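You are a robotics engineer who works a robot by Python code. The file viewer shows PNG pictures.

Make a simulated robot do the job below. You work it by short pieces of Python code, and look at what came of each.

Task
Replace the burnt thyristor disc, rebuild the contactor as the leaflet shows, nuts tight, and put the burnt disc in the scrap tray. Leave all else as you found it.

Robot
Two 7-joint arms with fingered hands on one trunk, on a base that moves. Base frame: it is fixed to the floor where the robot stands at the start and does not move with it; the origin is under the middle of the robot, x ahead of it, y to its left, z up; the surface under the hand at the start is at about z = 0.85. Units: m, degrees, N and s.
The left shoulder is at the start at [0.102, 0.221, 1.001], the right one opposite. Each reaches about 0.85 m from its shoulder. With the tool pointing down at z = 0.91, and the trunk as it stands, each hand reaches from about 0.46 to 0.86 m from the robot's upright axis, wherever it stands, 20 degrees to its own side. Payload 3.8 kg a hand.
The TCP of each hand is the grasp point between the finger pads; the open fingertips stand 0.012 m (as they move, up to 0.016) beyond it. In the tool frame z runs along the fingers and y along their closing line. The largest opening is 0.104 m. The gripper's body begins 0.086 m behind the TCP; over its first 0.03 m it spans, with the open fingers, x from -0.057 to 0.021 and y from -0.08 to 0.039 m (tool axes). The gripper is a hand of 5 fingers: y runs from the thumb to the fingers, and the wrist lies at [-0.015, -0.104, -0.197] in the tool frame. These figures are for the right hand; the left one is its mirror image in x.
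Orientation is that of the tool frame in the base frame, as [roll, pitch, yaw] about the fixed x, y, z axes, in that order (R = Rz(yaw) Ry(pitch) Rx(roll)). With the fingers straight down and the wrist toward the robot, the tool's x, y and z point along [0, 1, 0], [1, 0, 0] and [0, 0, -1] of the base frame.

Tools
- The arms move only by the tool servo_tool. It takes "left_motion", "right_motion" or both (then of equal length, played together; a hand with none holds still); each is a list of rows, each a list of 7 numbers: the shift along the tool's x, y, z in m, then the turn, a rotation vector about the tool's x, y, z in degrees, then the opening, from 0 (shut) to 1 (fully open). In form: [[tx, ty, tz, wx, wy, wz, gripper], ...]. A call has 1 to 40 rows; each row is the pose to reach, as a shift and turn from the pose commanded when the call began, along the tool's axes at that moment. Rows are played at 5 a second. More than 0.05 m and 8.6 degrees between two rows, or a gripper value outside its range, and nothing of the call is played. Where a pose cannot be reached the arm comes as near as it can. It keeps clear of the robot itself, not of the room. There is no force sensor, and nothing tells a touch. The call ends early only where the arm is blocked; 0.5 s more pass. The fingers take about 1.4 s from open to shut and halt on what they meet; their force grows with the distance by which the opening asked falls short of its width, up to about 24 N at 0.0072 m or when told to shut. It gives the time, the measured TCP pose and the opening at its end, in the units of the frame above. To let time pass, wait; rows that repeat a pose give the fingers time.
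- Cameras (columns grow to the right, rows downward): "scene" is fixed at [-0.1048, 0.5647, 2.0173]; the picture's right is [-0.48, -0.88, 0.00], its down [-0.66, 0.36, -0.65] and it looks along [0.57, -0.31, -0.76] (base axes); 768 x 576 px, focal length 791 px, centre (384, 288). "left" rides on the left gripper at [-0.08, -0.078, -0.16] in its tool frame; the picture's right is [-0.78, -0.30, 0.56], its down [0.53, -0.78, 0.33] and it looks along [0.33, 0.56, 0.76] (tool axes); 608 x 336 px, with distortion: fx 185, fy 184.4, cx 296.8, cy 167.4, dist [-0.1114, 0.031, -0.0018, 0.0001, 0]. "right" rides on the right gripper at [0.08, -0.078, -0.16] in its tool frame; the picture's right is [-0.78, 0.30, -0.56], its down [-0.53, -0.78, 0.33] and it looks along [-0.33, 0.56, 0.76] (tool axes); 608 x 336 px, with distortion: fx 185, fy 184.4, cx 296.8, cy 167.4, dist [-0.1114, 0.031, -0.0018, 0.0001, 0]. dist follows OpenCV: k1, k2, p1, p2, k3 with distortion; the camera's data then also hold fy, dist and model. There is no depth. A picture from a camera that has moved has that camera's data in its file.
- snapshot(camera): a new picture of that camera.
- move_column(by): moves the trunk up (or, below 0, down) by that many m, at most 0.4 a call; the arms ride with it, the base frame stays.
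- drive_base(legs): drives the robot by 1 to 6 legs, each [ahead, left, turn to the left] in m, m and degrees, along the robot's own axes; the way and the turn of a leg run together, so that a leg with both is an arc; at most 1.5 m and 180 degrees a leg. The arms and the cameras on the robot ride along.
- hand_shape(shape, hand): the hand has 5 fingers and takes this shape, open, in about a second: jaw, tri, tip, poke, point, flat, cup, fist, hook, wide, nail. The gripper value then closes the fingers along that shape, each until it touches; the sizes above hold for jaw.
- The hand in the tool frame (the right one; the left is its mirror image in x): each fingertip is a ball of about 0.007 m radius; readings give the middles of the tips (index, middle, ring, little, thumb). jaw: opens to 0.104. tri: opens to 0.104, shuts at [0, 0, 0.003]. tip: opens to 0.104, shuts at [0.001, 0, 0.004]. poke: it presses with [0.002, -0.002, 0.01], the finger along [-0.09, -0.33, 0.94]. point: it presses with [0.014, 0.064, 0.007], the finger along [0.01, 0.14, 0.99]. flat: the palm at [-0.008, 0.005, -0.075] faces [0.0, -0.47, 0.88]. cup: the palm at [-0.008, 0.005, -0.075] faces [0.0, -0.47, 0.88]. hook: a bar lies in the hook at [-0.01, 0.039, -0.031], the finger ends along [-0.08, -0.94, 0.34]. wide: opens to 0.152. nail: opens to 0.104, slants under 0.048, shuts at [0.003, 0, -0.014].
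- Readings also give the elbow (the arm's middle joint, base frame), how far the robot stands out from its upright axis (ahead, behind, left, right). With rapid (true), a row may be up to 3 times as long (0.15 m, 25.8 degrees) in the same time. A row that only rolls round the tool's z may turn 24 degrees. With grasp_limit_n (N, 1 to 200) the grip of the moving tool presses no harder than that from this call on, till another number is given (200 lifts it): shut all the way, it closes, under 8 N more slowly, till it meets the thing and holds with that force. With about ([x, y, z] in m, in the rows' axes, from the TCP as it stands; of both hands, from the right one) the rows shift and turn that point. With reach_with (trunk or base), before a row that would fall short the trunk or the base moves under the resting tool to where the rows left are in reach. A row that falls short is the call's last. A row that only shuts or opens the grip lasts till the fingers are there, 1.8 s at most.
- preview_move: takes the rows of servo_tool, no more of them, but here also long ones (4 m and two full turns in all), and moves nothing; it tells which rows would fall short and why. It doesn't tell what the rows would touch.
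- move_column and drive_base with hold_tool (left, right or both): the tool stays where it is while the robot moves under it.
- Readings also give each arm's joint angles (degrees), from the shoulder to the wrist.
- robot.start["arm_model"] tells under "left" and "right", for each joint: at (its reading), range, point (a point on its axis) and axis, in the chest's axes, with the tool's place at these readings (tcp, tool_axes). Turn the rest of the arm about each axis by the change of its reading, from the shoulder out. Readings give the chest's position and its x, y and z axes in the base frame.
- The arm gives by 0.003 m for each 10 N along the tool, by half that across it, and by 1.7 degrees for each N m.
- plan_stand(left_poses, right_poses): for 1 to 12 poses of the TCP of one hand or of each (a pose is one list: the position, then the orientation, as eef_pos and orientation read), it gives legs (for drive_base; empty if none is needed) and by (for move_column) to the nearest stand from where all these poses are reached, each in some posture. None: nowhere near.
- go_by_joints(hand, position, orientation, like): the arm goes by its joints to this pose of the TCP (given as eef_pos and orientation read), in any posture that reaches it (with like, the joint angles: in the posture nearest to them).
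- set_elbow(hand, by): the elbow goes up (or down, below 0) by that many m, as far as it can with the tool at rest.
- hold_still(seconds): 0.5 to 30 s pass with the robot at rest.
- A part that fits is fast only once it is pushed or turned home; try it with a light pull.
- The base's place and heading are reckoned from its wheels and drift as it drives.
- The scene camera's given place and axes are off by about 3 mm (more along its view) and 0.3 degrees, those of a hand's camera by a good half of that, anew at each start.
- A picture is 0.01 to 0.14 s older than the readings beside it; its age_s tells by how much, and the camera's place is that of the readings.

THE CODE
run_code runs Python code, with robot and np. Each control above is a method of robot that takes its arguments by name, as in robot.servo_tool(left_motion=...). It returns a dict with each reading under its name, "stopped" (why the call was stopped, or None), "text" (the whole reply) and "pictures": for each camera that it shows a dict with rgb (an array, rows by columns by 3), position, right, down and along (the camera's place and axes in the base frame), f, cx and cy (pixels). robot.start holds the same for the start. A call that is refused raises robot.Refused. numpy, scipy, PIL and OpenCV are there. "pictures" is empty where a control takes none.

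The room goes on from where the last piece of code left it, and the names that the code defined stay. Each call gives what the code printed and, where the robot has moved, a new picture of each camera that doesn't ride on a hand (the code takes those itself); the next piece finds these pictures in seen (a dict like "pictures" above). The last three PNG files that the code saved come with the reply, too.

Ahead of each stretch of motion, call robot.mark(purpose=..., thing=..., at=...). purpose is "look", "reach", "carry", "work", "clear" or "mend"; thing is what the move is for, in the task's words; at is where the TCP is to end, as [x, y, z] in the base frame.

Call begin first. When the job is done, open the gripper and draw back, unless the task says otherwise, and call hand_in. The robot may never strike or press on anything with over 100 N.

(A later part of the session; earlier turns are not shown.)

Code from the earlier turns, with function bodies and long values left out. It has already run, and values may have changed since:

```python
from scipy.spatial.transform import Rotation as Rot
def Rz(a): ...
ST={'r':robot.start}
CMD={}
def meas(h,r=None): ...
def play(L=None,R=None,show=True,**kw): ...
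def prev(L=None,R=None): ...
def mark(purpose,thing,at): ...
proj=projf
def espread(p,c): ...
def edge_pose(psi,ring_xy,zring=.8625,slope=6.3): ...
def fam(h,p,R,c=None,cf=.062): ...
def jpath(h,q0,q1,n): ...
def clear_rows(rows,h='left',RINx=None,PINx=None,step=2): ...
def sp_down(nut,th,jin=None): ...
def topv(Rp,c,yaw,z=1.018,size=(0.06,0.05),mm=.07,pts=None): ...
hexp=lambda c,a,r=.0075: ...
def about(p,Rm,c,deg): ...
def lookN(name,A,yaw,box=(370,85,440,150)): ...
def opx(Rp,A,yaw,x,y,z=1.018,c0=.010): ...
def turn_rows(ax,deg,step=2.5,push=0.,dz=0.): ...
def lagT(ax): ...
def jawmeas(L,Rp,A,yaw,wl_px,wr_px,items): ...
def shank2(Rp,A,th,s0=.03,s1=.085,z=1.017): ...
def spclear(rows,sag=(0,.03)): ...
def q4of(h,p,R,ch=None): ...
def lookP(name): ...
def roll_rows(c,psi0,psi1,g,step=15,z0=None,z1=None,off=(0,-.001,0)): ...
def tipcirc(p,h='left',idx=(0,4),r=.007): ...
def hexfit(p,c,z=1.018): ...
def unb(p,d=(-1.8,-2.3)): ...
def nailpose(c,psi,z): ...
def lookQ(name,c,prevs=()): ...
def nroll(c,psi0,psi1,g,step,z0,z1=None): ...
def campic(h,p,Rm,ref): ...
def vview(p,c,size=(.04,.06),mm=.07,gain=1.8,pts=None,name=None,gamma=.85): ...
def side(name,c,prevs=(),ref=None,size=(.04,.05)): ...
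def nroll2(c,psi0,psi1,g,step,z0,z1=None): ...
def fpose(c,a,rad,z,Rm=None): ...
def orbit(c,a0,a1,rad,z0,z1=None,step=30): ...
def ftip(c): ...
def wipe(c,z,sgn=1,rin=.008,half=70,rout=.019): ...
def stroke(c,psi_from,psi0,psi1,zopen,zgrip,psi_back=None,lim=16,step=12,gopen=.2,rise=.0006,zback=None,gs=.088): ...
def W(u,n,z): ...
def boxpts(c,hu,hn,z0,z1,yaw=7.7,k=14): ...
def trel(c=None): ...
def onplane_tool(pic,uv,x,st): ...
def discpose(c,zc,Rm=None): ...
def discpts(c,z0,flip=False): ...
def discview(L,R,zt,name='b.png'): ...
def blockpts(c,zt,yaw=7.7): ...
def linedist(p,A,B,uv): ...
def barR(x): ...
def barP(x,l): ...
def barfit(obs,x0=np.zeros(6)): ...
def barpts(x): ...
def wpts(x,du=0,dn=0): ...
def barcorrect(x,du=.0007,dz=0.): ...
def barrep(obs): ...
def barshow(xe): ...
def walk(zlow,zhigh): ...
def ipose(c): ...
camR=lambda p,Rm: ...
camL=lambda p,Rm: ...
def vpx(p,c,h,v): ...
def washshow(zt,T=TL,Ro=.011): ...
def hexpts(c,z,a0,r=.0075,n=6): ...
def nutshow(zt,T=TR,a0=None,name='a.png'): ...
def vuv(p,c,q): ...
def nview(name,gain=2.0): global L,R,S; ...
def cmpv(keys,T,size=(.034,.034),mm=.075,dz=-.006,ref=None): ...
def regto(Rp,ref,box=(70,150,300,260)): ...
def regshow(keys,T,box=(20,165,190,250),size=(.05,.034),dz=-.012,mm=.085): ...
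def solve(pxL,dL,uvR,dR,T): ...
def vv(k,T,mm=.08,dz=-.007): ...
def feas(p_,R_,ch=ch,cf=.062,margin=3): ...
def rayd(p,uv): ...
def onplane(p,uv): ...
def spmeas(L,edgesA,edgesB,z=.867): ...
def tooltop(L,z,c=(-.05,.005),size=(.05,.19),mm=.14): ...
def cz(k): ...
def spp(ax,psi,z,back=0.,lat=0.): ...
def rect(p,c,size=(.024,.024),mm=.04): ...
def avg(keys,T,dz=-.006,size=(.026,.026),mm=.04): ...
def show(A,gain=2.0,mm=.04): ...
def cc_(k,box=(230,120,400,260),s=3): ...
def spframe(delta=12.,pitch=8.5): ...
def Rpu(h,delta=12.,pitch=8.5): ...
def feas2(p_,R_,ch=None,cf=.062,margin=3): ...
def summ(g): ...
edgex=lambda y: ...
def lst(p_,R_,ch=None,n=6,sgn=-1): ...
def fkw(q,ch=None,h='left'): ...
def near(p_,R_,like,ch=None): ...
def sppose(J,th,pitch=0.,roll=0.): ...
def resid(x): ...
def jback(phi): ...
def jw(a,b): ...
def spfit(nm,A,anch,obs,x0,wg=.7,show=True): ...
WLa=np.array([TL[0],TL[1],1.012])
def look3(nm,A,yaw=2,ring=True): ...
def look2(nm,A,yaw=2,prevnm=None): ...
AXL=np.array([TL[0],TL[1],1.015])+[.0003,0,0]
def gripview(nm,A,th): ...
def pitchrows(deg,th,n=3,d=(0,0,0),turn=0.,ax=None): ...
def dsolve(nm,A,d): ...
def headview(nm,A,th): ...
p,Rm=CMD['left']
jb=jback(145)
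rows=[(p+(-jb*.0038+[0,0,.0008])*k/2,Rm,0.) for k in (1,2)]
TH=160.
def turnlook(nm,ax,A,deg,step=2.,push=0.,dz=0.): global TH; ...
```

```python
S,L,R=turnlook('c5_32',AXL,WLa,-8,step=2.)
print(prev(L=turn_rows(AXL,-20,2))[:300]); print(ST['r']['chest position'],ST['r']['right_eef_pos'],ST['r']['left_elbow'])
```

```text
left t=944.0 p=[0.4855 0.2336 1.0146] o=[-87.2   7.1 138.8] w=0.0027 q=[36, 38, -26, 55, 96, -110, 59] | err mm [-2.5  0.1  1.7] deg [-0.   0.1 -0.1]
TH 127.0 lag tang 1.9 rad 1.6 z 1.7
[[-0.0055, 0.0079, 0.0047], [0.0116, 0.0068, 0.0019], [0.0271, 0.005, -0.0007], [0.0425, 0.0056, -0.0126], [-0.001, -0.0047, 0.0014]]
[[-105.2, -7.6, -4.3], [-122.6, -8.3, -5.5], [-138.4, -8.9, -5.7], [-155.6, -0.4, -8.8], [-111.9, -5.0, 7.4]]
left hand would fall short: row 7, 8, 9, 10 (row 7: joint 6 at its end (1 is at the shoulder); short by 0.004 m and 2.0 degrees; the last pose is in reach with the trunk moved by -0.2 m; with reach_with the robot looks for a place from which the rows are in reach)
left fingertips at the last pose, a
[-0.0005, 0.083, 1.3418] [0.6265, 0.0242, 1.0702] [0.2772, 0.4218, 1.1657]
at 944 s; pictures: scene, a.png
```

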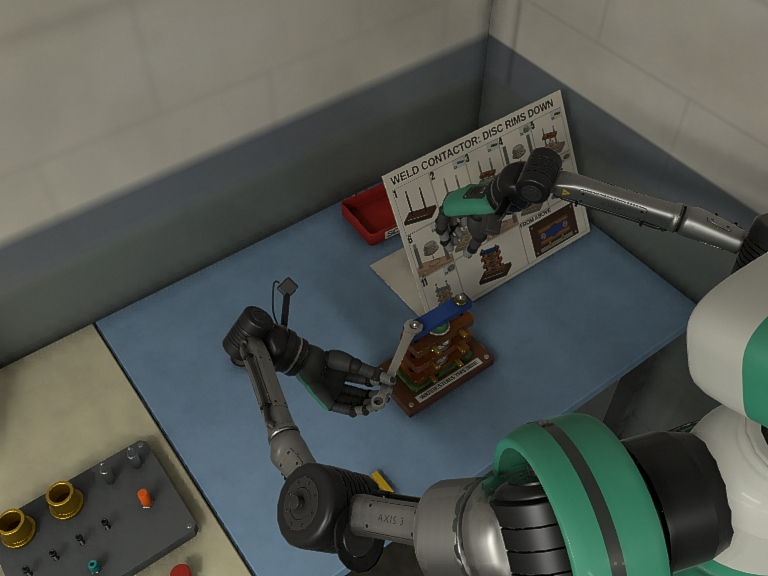

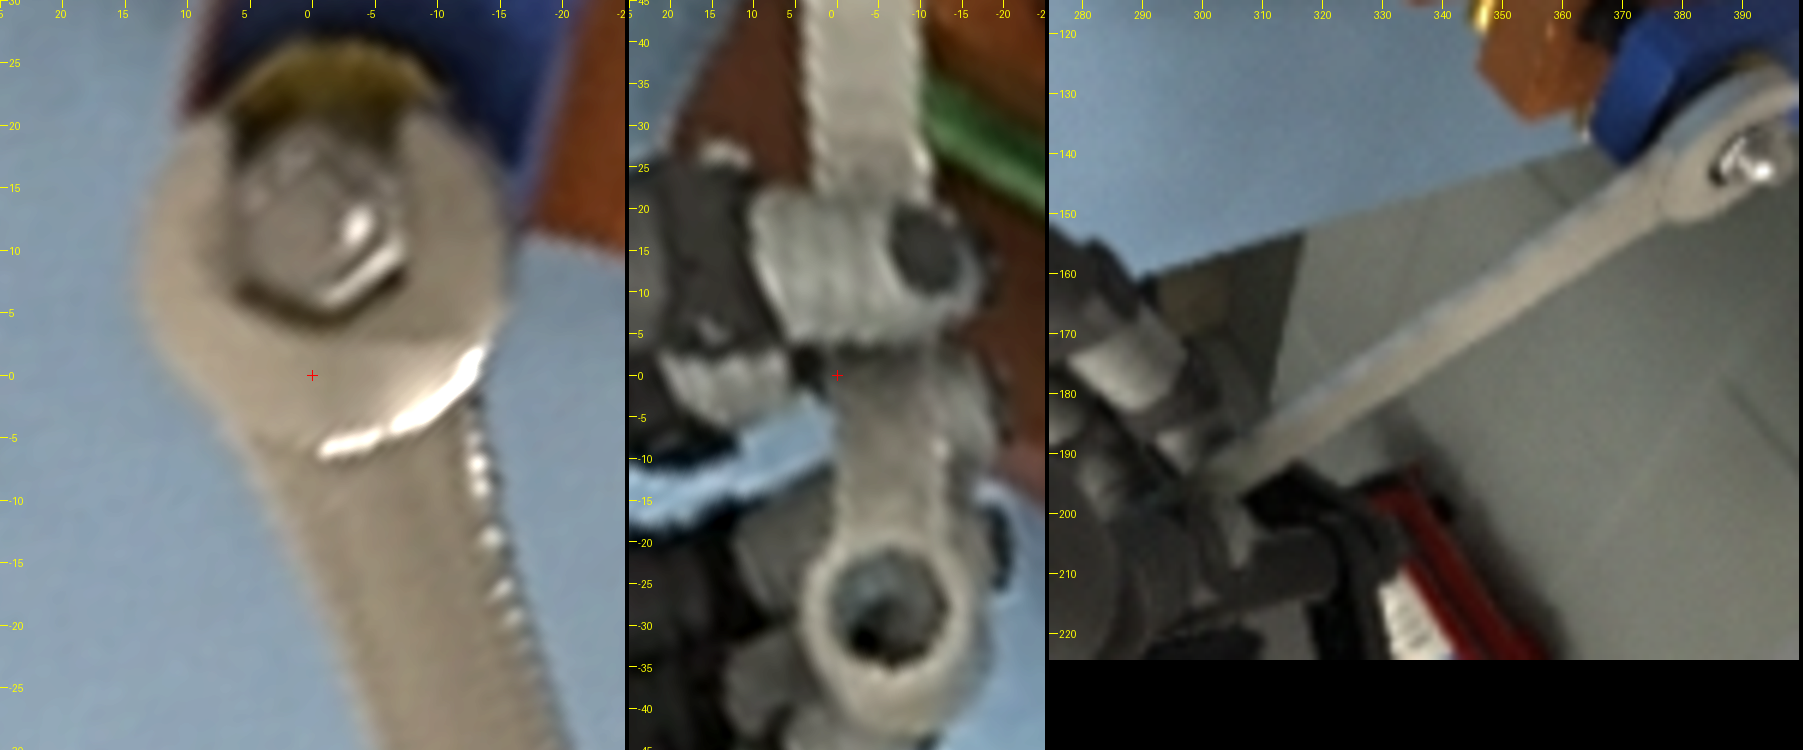

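```python
S,L,R=turnlook('c5_33',AXL,WLa,-10,step=2.5)
print(ST['r']['chest position'],ST['r']['right_eef_pos'],ST['r']['left_elbow'])
```

```text
left t=945.3 p=[0.5016 0.2454 1.0141] o=[-87.3   7.3 129.1] w=0.0018 q=[54, 32, -43, 29, 94, -115, 41] | err mm [-2.6  1.3  1.2] deg [-0.1 -0.1  0.2]
TH 117.0 lag tang 1.7 rad 2.4 z 1.2
[[-0.0055, 0.0079, 0.0047], [0.0119, 0.0069, 0.0035], [0.0271, 0.005, -0.0007], [0.0426, 0.0051, -0.0132], [0.0005, -0.0063, 0.0019]]
[[-106.0, -7.4, -4.8], [-123.3, -9.8, -6.1], [-139.1, -8.8, -6.3], [-156.7, 0.2, -9.0], [-114.3, -5.6, 8.4]]
[-0.0007, 0.083, 1.3415] [0.6264, 0.0243, 1.0705] [0.3274, 0.3775, 1.2082]
at 945 s; pictures: scene, a.png
```

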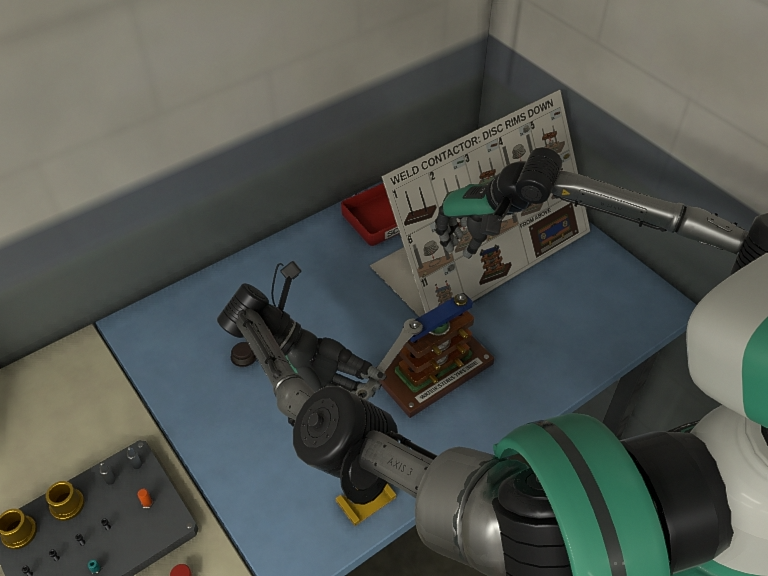

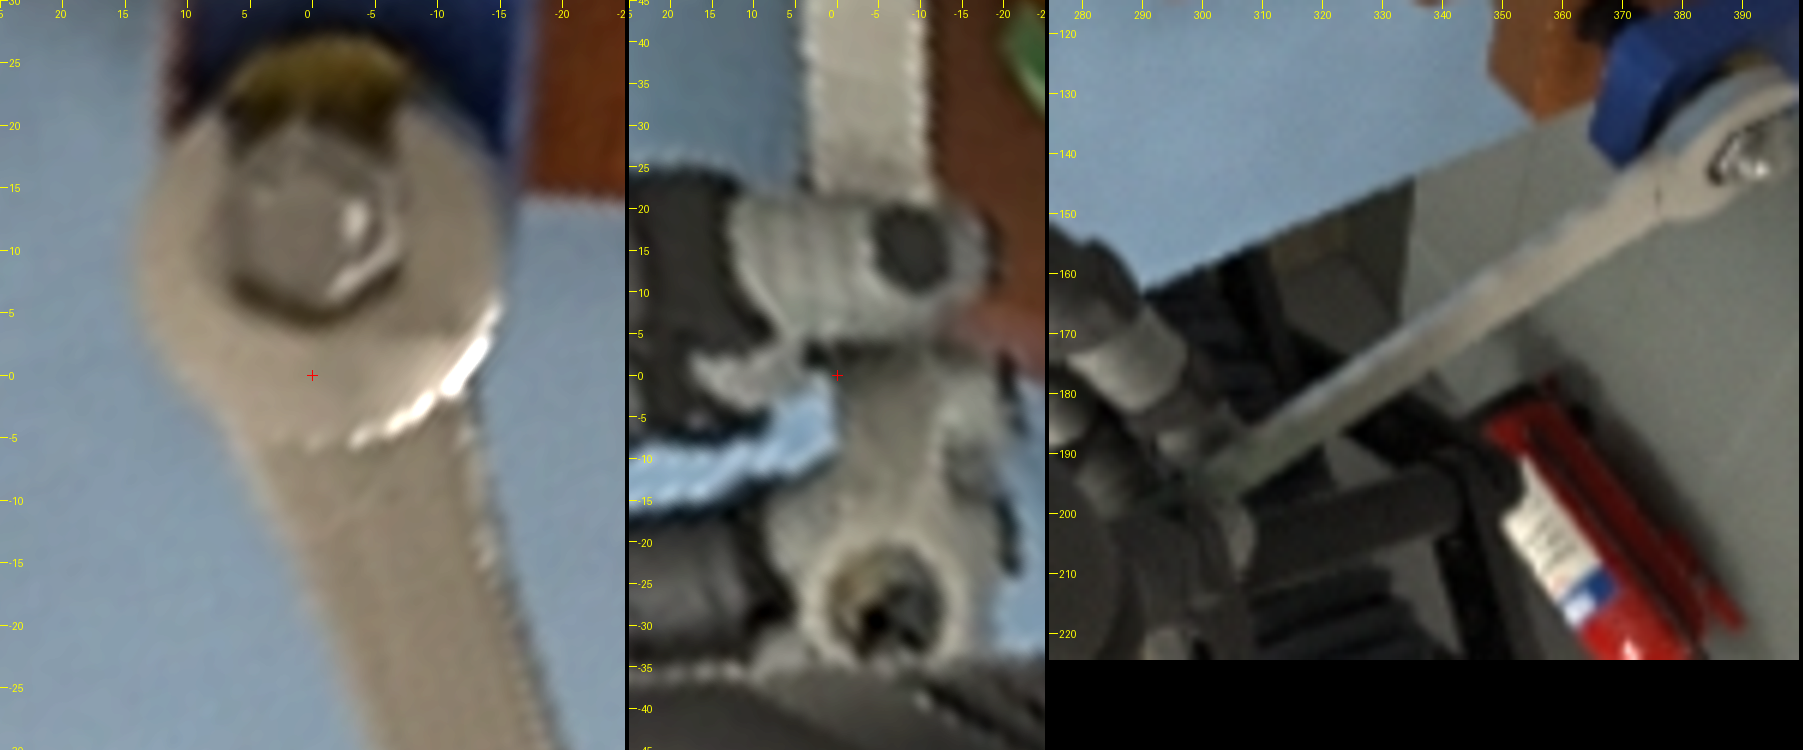

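```python
rows=turn_rows(AXL,3.0,1.5); p,Rm=rows[-1][:2]; jb=jback(106.5); lat=Rz(121-180)@[0,1,0]
n=5
for k in range(1,n+1):
    Q=Rot.from_rotvec(lat*np.radians(-2.*k/n)).as_matrix(); rows.append((p+jb*.015*k/n+[0,0,.0006*k/n],Q@Rm,0.))
t=prev(L=rows); assert t.startswith('every'),t
mark('work','left nut',rows[-1][0])
play(L=rows); TH=121.5; print(lagT(AXL))
S,L,R=gripview('c5_34',WLa,TH)
```

```text
left t=947.1 p=[0.4947 0.2558 1.0136] o=[-86.9   8.9 131.7] w=0.0028 q=[48, 37, -39, 39, 98, -113, 45] | err mm [-0.2  0.2  0.1] deg [ 0.2  0.1 -0.2]
lag tang 0.1 rad 0.3 z 0.1
[[-0.0073, 0.0093, 0.0028], [0.0111, 0.0079, 0.0026], [0.0271, 0.005, -0.0007], [0.0428, 0.005, -0.0111], [-0.0014, -0.005, 0.0021]]
[[-116.7, 3.0, -6.3], [-134.9, 0.0, -7.8], [-151.4, 0.5, -7.6], [-168.5, 8.0, -10.5], [-124.9, 3.0, 6.9]]
at 947 s; pictures: scene, a.png
```

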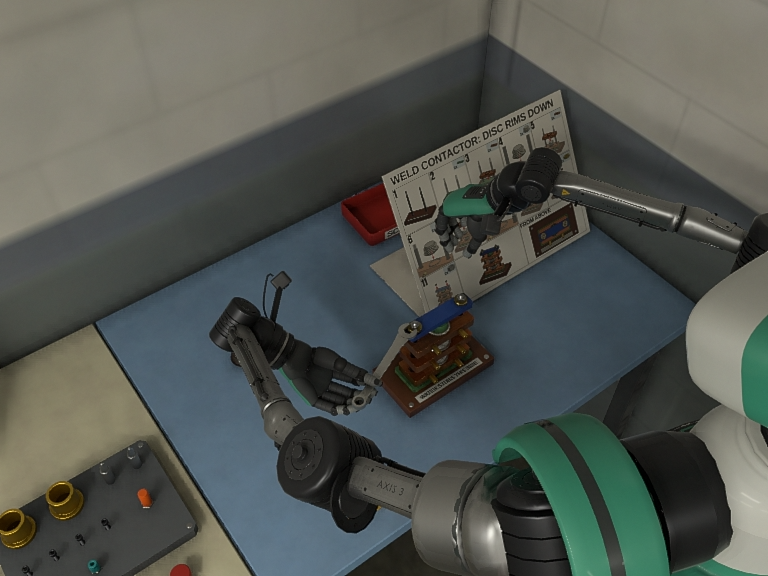

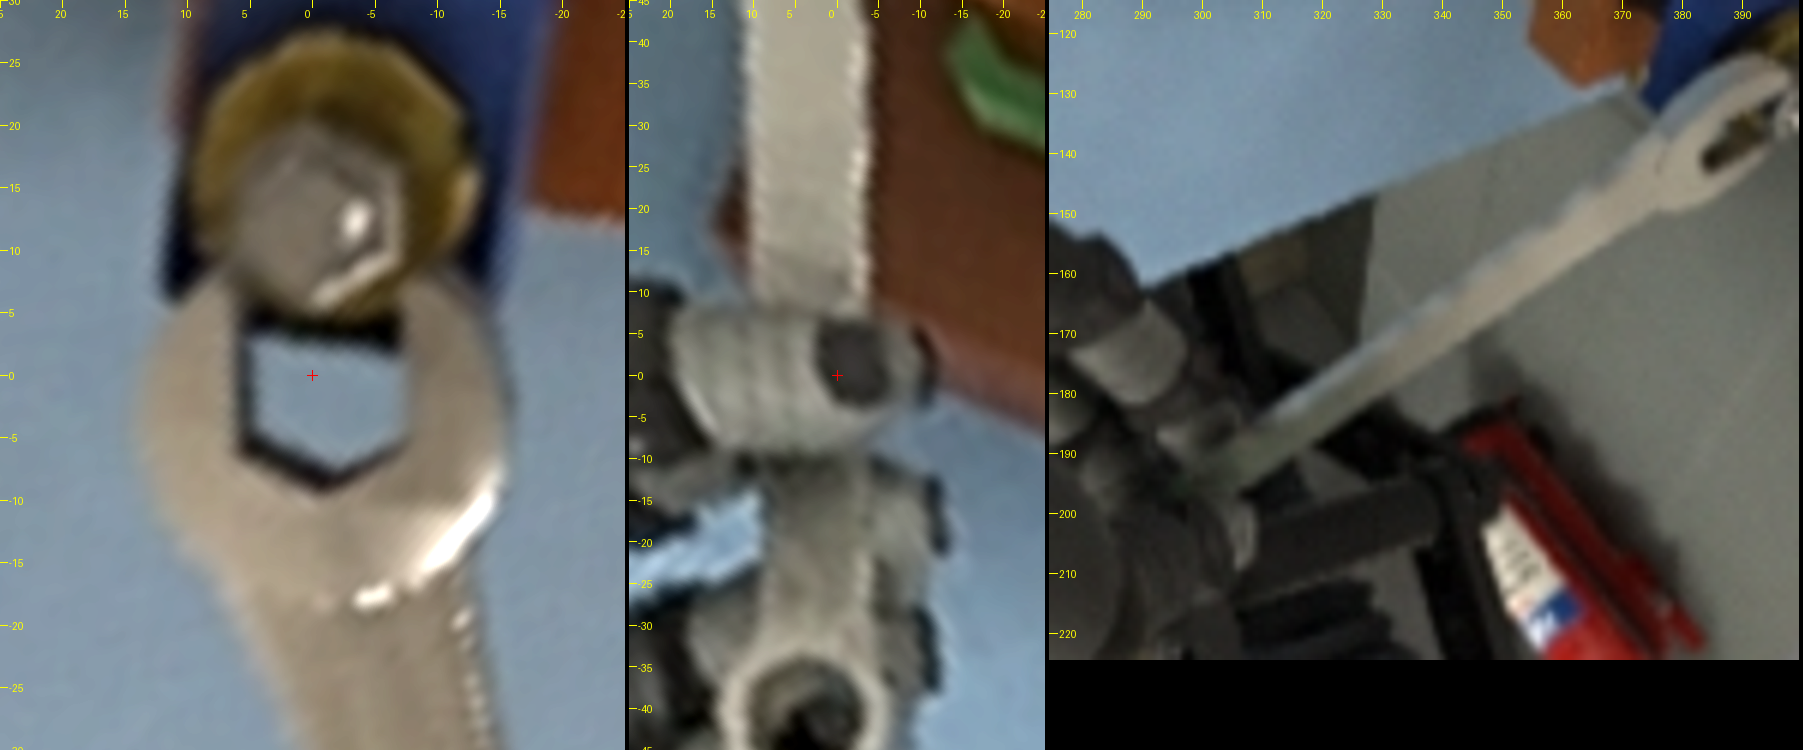

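```python
p,Rm=CMD['left']; jb=jback(106.5)
def swing(ax,deg,out,n):
    p,Rm=CMD['left']; jb=jback(TH-15); w=np.ones(n); w[0]=w[-1]=.5; s=np.cumsum(w)/w.sum()
    return [(*about(p+jb*out*min(1,(k+1)/1.),Rm,ax,deg*s[k]),0.) for k in range(n)]
rows=swing(AXL,62,.0013,12)
t=prev(L=rows); assert t.startswith('every'),t
clear_rows(rows)
mark('work','left nut',rows[-1][0])
play(L=rows); TH=183.5; print(lagT(AXL))
S,L,R=headview('c5_35',WLa,TH)
```

```text
85 78 71 68 66 66
left t=950.0 p=[0.4291 0.1436 1.0125] o=[ -87.     9.3 -166.4] w=0.0026 q=[-15, 67, -19, 120, 95, -26, 116] | err mm [-0.6  0.4 -1. ] deg [ 0.2 -0.2 -0.3]
lag tang -0.4 rad 0.6 z -1.0
[[-0.0058, 0.009, 0.0041], [0.0111, 0.0071, 0.0021], [0.0271, 0.005, -0.0007], [0.0435, 0.0052, -0.0134], [-0.0001, -0.0052, 0.0016]]
[[-119.4, 2.0, -7.2], [-136.5, 1.1, -8.2], [-152.8, 1.2, -8.8], [-170.8, 10.8, -12.3], [-127.7, 3.8, 5.7]]
at 950 s; pictures: scene, a.png, b.png
```

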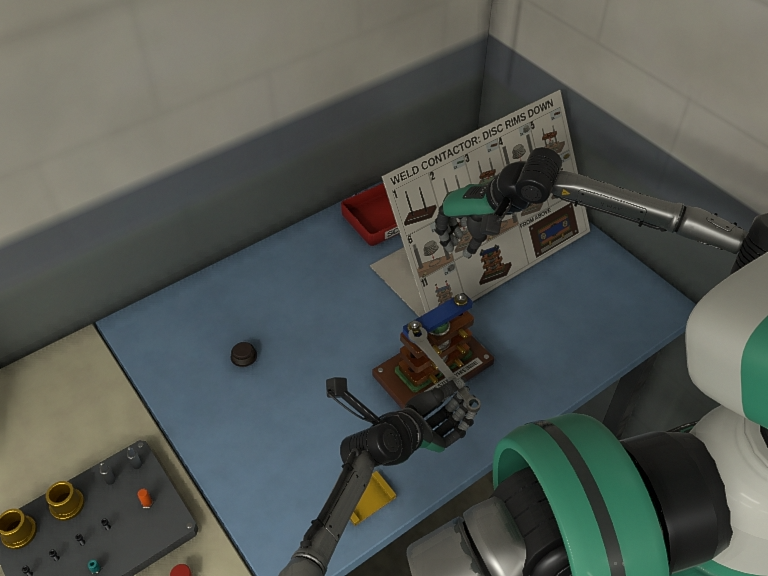

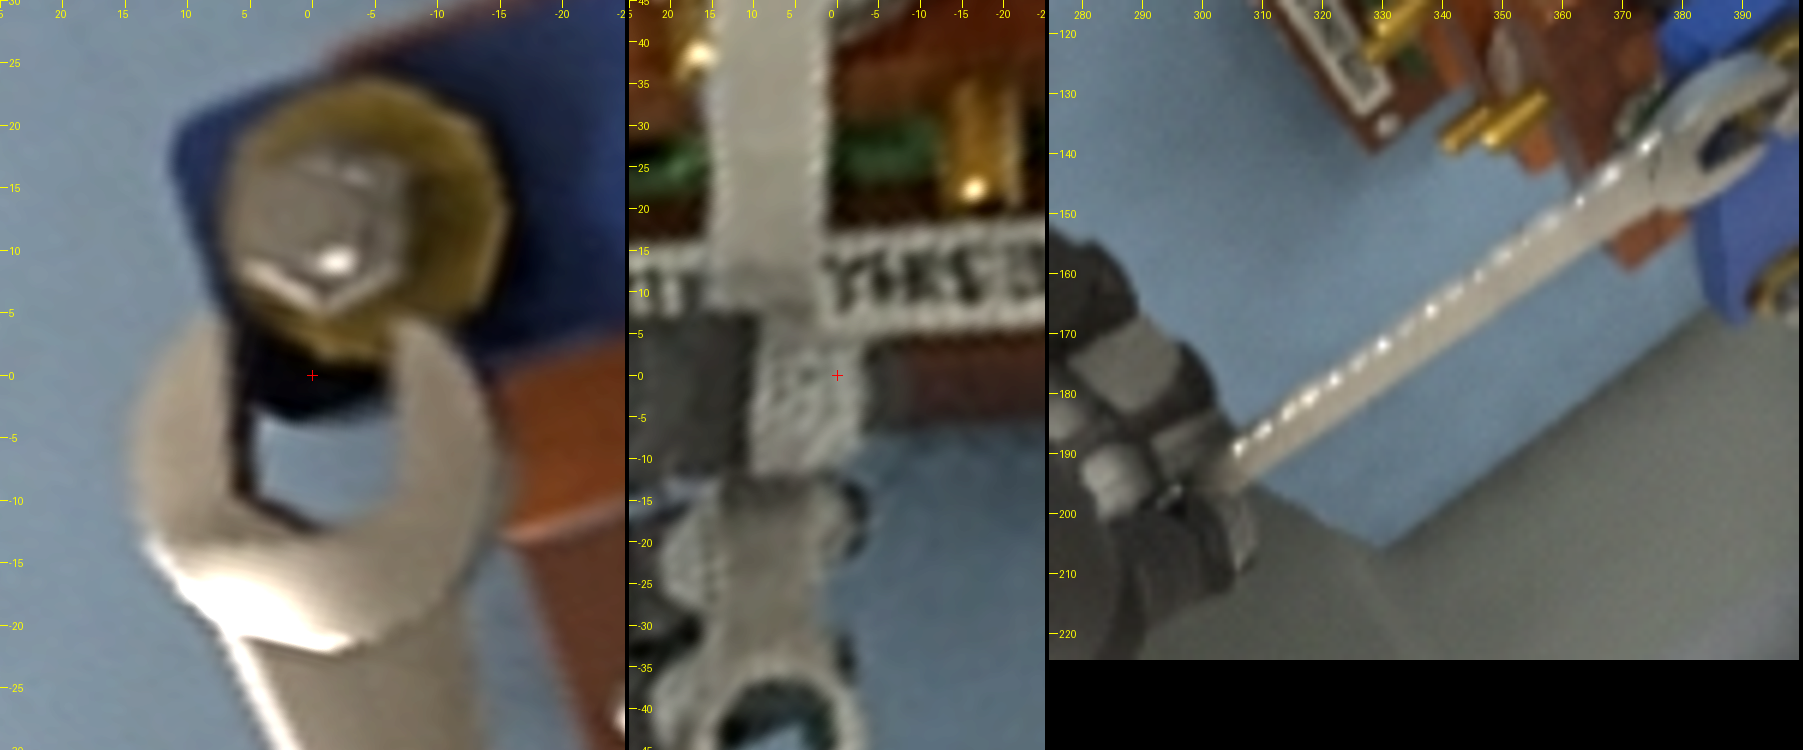

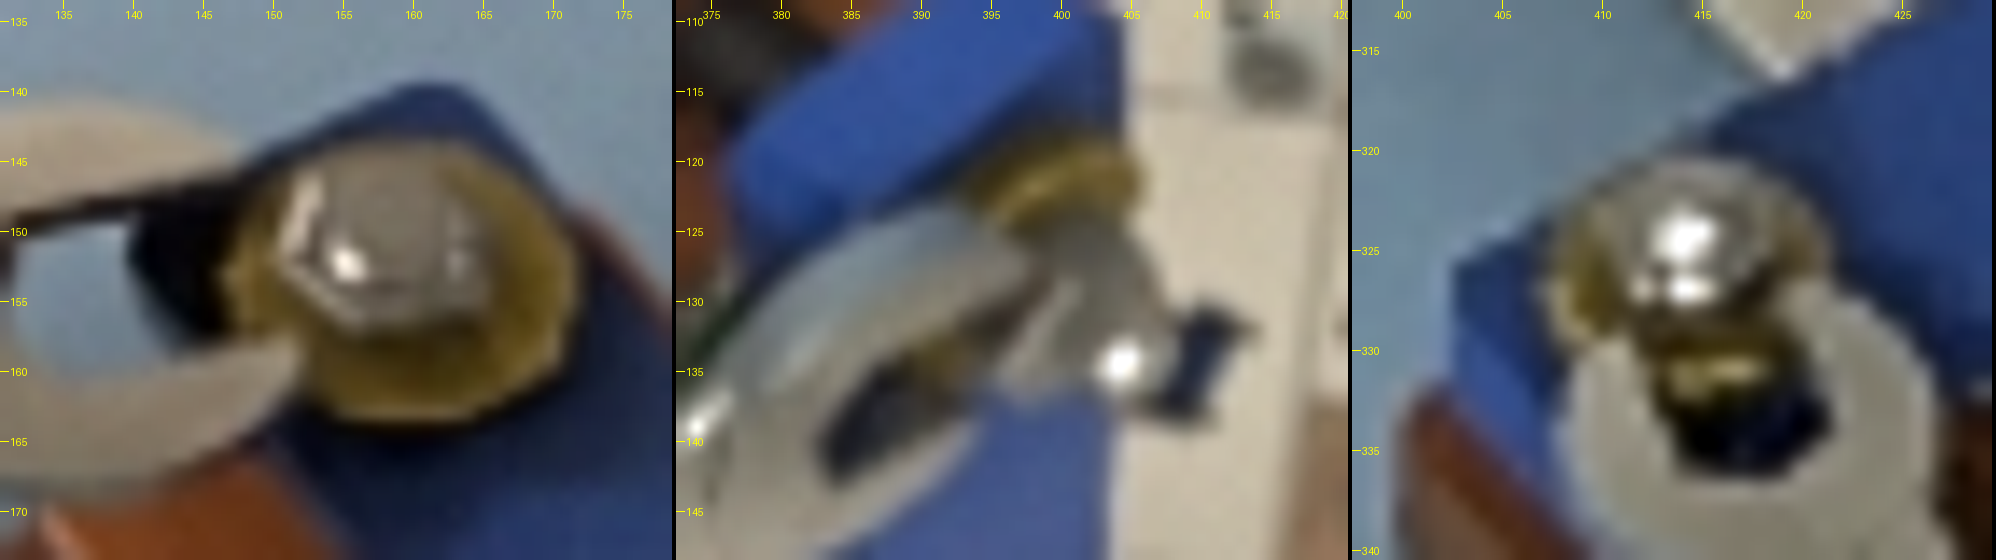

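```python
Su=unb(S,(-.5,-.9)); ring_px=proj(Su,WLa+Rz(TH-180)@[-.125-.043,.0072,.006])[0]+[0,0]
Jw,Rs=spfit('c5_35',WLa,{'r':(159.2,153),'l':(399.3,130),'s':(414,326.1)},
 {'r':{'lt':(147.5,145),'rt':(152,157.8)},'l':{'lt':(398,127.5),'rt':(394.5,138),'seat':(382.7,139.5)},'s':{'lt':(411.5,329.5),'rt':(419.3,327),'seat':(419,336.5),'ring':tuple(ring_px)}},[-18,0,3,3,0,0])
Jw0,Rs0=spfit('c5_10',WLa,{'r':(159.2,153),'l':(390,135.9),'s':(414,326.1)},
 {'r':{'lt':(149,146.5),'rt':(157.8,158.3),'seat':(134.5,160.5)},'l':{'lt':(391,135),'rt':(388,145),'seat':(378.5,146)},'s':{'lt':(412.3,327.5),'rt':(420,324.3),'seat':(421.5,333.5),'ring':(494.3,387.2)}},[-18,0,3,18,0,0])
```

```text
J-A [-15.9   5.2  -0.4] head,pitch,roll [ 3.4  0.7 -2.9] res [ 0.7  0.9  0.1 -0.1 -0.3  0.8  0.2  0.4  0.3  1.  -1.3  0.6 -0.8  0.8 -1.3  0.6 -0.3 -0.6  0.5 -0.1]
[[-103.9, -4.0, -5.8], [-121.0, -4.9, -6.6], [-137.3, -4.8, -7.1], [-155.4, 5.0, -9.9], [-112.1, -2.8, 7.3]]
J-A [-15.4  -0.5   2.8] head,pitch,roll [17.3  1.1  1.6] res [-0.2  1.2 -1.3  0.6  0.7  0.1  0.8  0.2  0.6  0.   1.  -0.7  0.3  0.8 -0.1  0.6  0.4  0.2 -0.7 -0.9  0.6  0. ]
[[-107.4, 0.8, -5.7], [-122.0, -3.7, -7.5], [-138.5, -4.6, -8.4], [-155.5, 0.8, -14.3], [-114.8, 0.4, 7.3]]
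at 950 s; pictures: none, as the robot has not moved
```

```python
lat=Rz(TH-195)@[0,1,0]
rows=pitchrows(-1.7,TH,3,-lat*.0022+[0,0,.0017])
play(L=rows)
S,L,R=headview('c5_36',WLa,TH)
```

```text
left t=951.0 p=[0.4306 0.1402 1.0149] o=[ -86.5   10.7 -165.8] w=0.0019 q=[-16, 67, -20, 121, 93, -24, 116] | err mm [ 1.3 -0.9 -0.3] deg [-0.1  0.1  0.2]
[[-0.0054, 0.0096, 0.0028], [0.0121, 0.0064, 0.0023], [0.0265, 0.0041, -0.0017], [0.0422, 0.0035, -0.0129], [-0.0001, -0.0052, 0.0016]]
[[-118.4, -0.2, -5.3], [-136.0, -2.8, -5.5], [-151.0, -1.5, -6.1], [-168.2, 6.7, -9.1], [-126.6, 0.4, 8.1]]
at 951 s; pictures: scene, a.png, b.png
```

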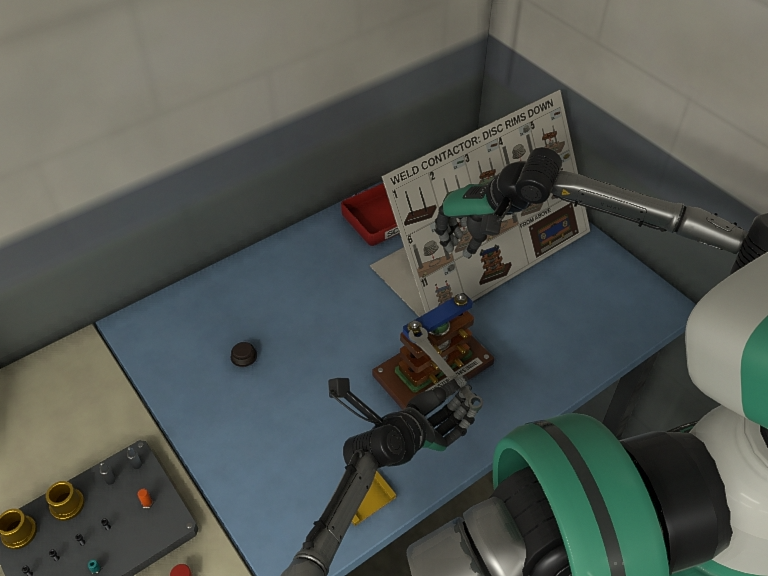

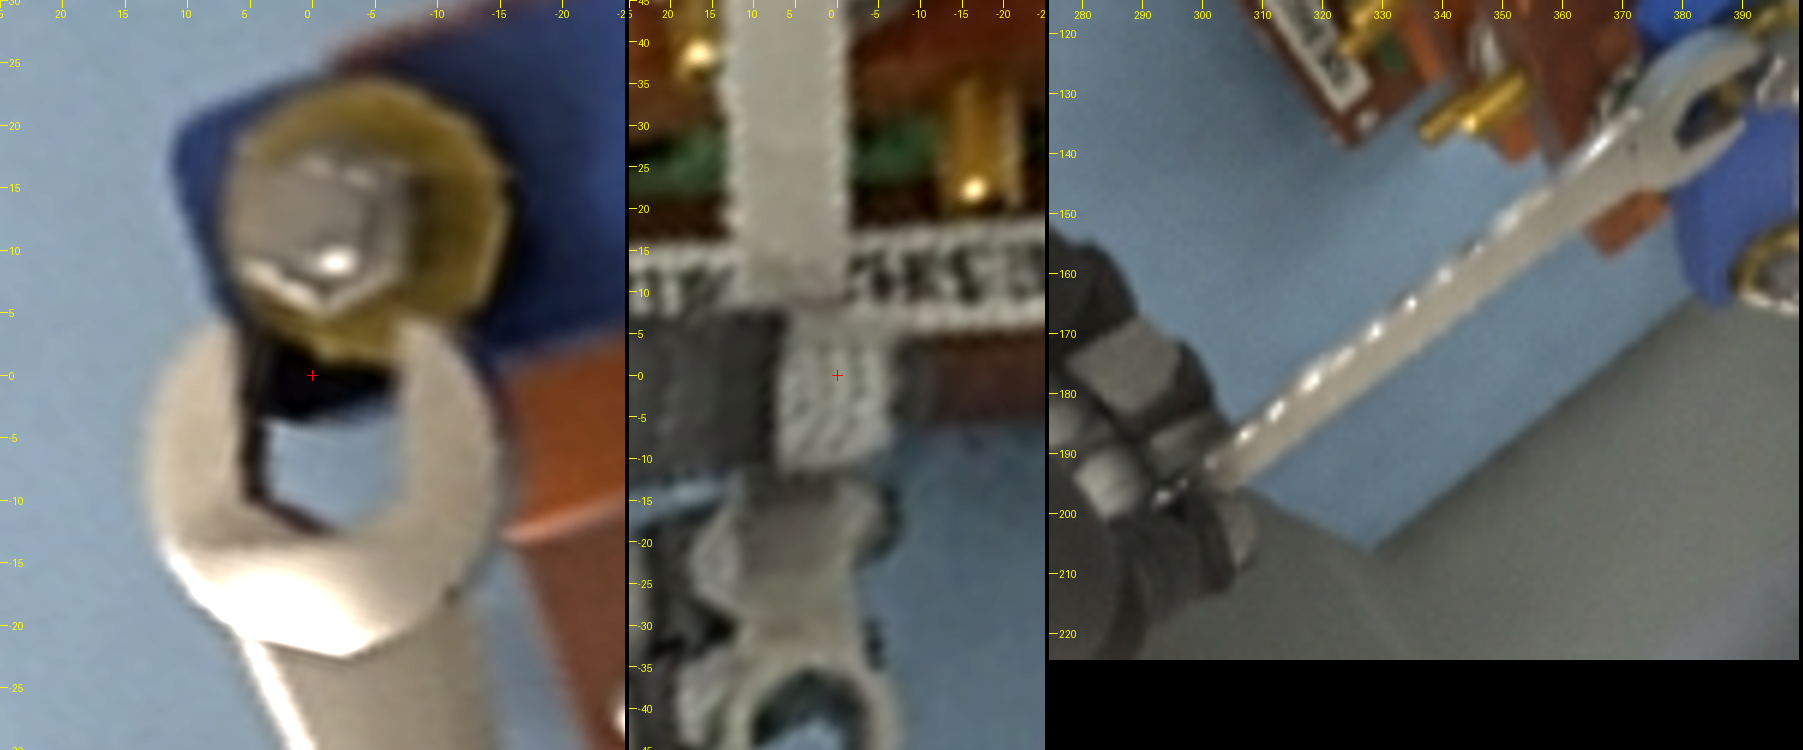

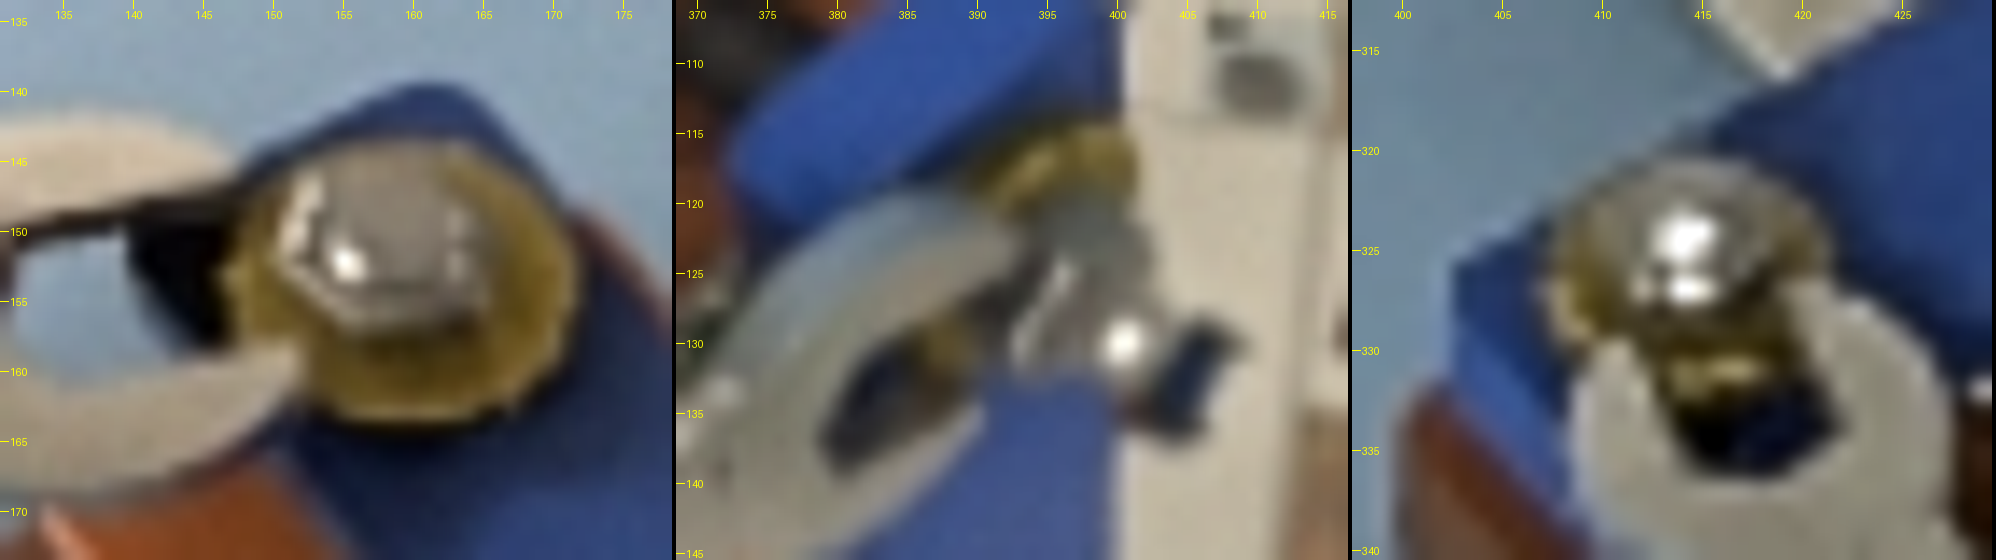

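```python
rows=pitchrows(-3.5,TH,3)
play(L=rows)
S,L,R=headview('c5_37',WLa,TH)
```

```text
left t=952.3 p=[0.4272 0.1405 1.015 ] o=[ -86.    14.4 -165.7] w=0.0019 q=[-17, 67, -20, 122, 91, -21, 114] | err mm [-2.1 -0.6 -0.2] deg [ 0.1 -0.1  0.2]
[[-0.0035, 0.0105, 0.0038], [0.0121, 0.0064, 0.0023], [0.0265, 0.0041, -0.0017], [0.0421, 0.0065, -0.0131], [0.0007, -0.0035, 0.0012]]
[[-122.6, -1.0, -6.0], [-138.8, -2.3, -6.0], [-153.7, -0.9, -7.7], [-169.9, 7.4, -14.6], [-130.7, 1.1, 6.3]]
at 952 s; pictures: scene, a.png, b.png
```

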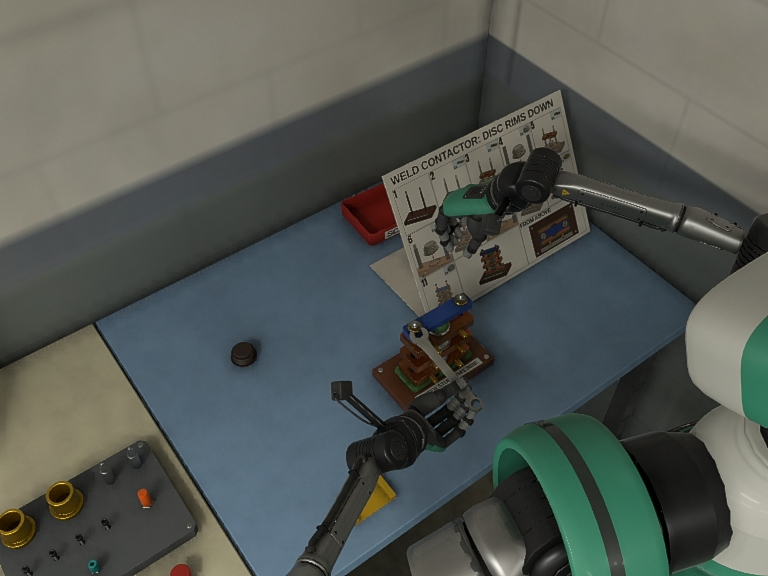

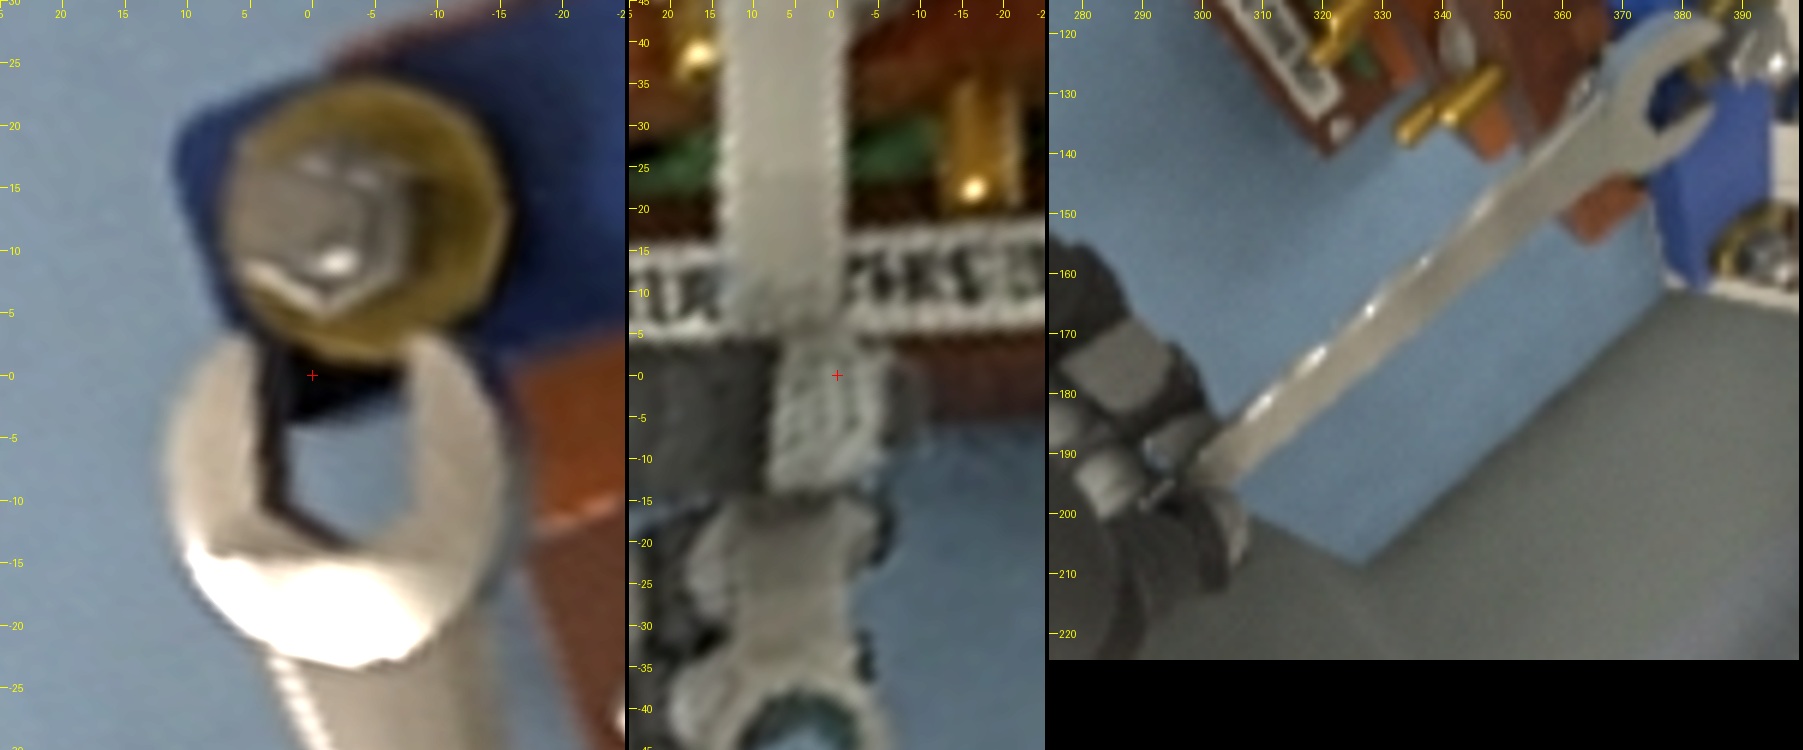

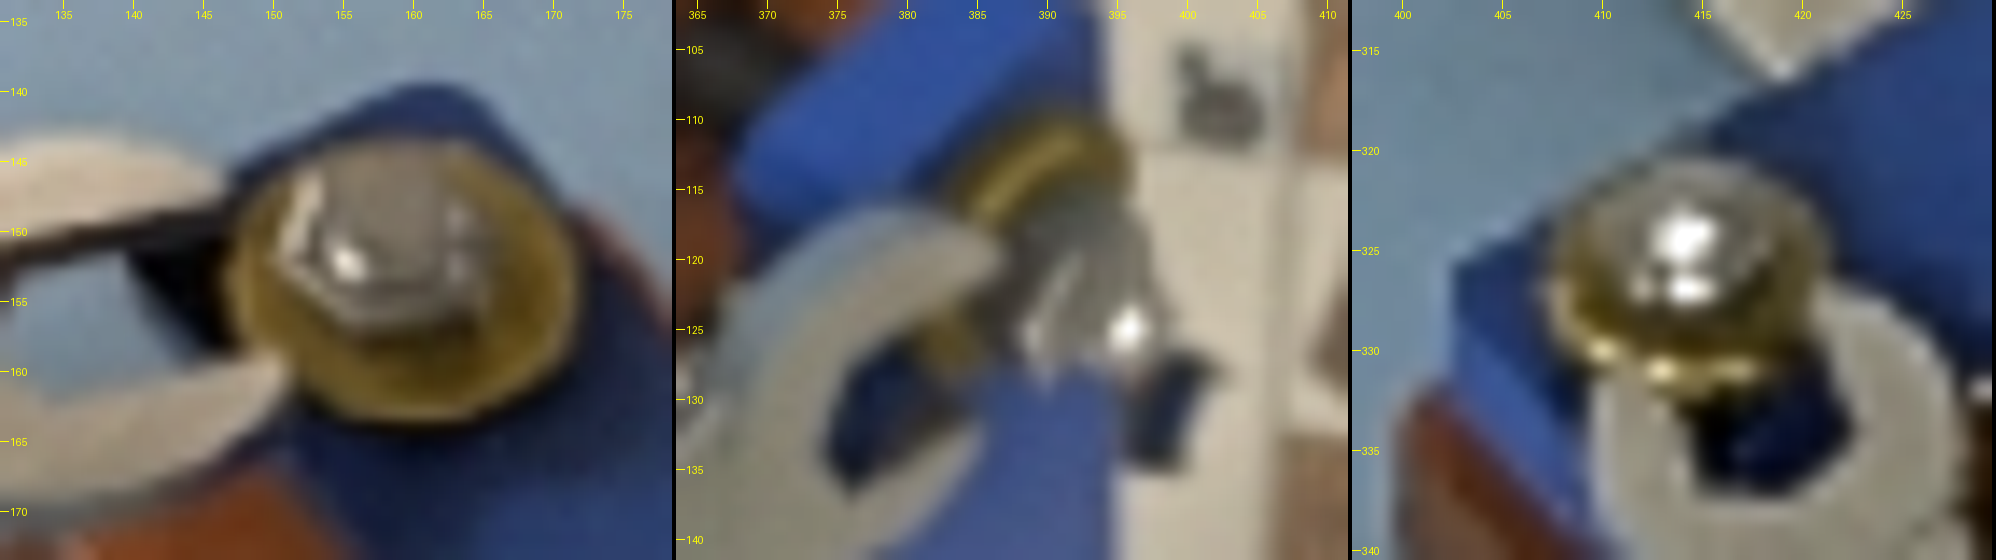

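```python
Su=unb(S,(-.5,-.9)); ring_px=proj(Su,WLa+Rz(TH-180)@[-.125-.0445,.0045,.006])[0]
Jw,Rs=spfit('c5_37',WLa,{'r':(159.2,153),'l':(390.7,120.7),'s':(414,326.1)},
 {'r':{'lt':(146.7,146.5),'rt':(151.3,159)},'l':{'lt':(387,120),'rt':(385.3,132.3),'seat':(374.3,132)},'s':{'lt':(412,331),'rt':(421,326.7),'seat':(419.5,337.3),'ring':tuple(ring_px)}},[-18,0,3,3,0,0])
P_,R_=meas('left'); print(R_.T@(Jw-P_),R_.T@Rs)
```

```text
J-A [-17.9   3.4  -0.5] head,pitch,roll [ 3.8  0.4 -9.8] res [ 0.2  1.5 -0.6  0.2  0.2  0.5  1.  -1.1  0.3  1.2 -0.4 -0.1 -1.2  1.3 -0.4  0.4 -0.4 -0.4  0.4 -0.3]
[[-105.1, -4.1, -5.7], [-121.2, -5.3, -5.8], [-136.2, -3.6, -7.1], [-152.4, 5.9, -12.4], [-113.0, -4.1, 6.9]]
[-0.1058  0.032   0.0166] [[-0.9539 -0.1327 -0.2691]
 [ 0.2505  0.1413 -0.9578]
 [ 0.1651 -0.981  -0.1015]]
at 952 s; pictures: none, as the robot has not moved
```

```python
p,Rm=CMD['left']; hx=Rs[:,0]; lat=Rz(TH-180)@[0,1,0]; c_=Jw-hx*.11+(p-P_)
rows=[]
for k in range(1,5):
    Q=Rot.from_rotvec(lat*np.radians(-2.5*k/4)).as_matrix()@Rot.from_rotvec(hx*np.radians(9*k/4)).as_matrix(); rows.append((c_+Q@(p-c_)-jback(TH-15)*.0004*k,Q@Rm,0.))
t=prev(L=rows); assert t.startswith('every'),t
play(L=rows)
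S,L,R=headview('c5_38',WLa,TH)
```

```text
left t=953.7 p=[0.4288 0.141  1.0144] o=[ -94.9   18.1 -168.3] w=0.0026 q=[-15, 68, -20, 126, 66, -27, 137] | err mm [-1.9  0.9 -0.4] deg [ 0.1  0.1 -0.2]
[[-0.0063, 0.0101, 0.004], [0.0121, 0.0064, 0.0023], [0.0279, 0.0036, -0.0007], [0.0421, 0.0065, -0.0131], [0.0006, -0.0041, 0.0021]]
[[-118.1, 0.9, -5.5], [-136.8, -0.4, -7.6], [-153.0, 0.1, -9.6], [-167.6, 10.7, -15.8], [-129.1, 0.0, 5.9]]
at 954 s; pictures: scene, a.png, b.png
```

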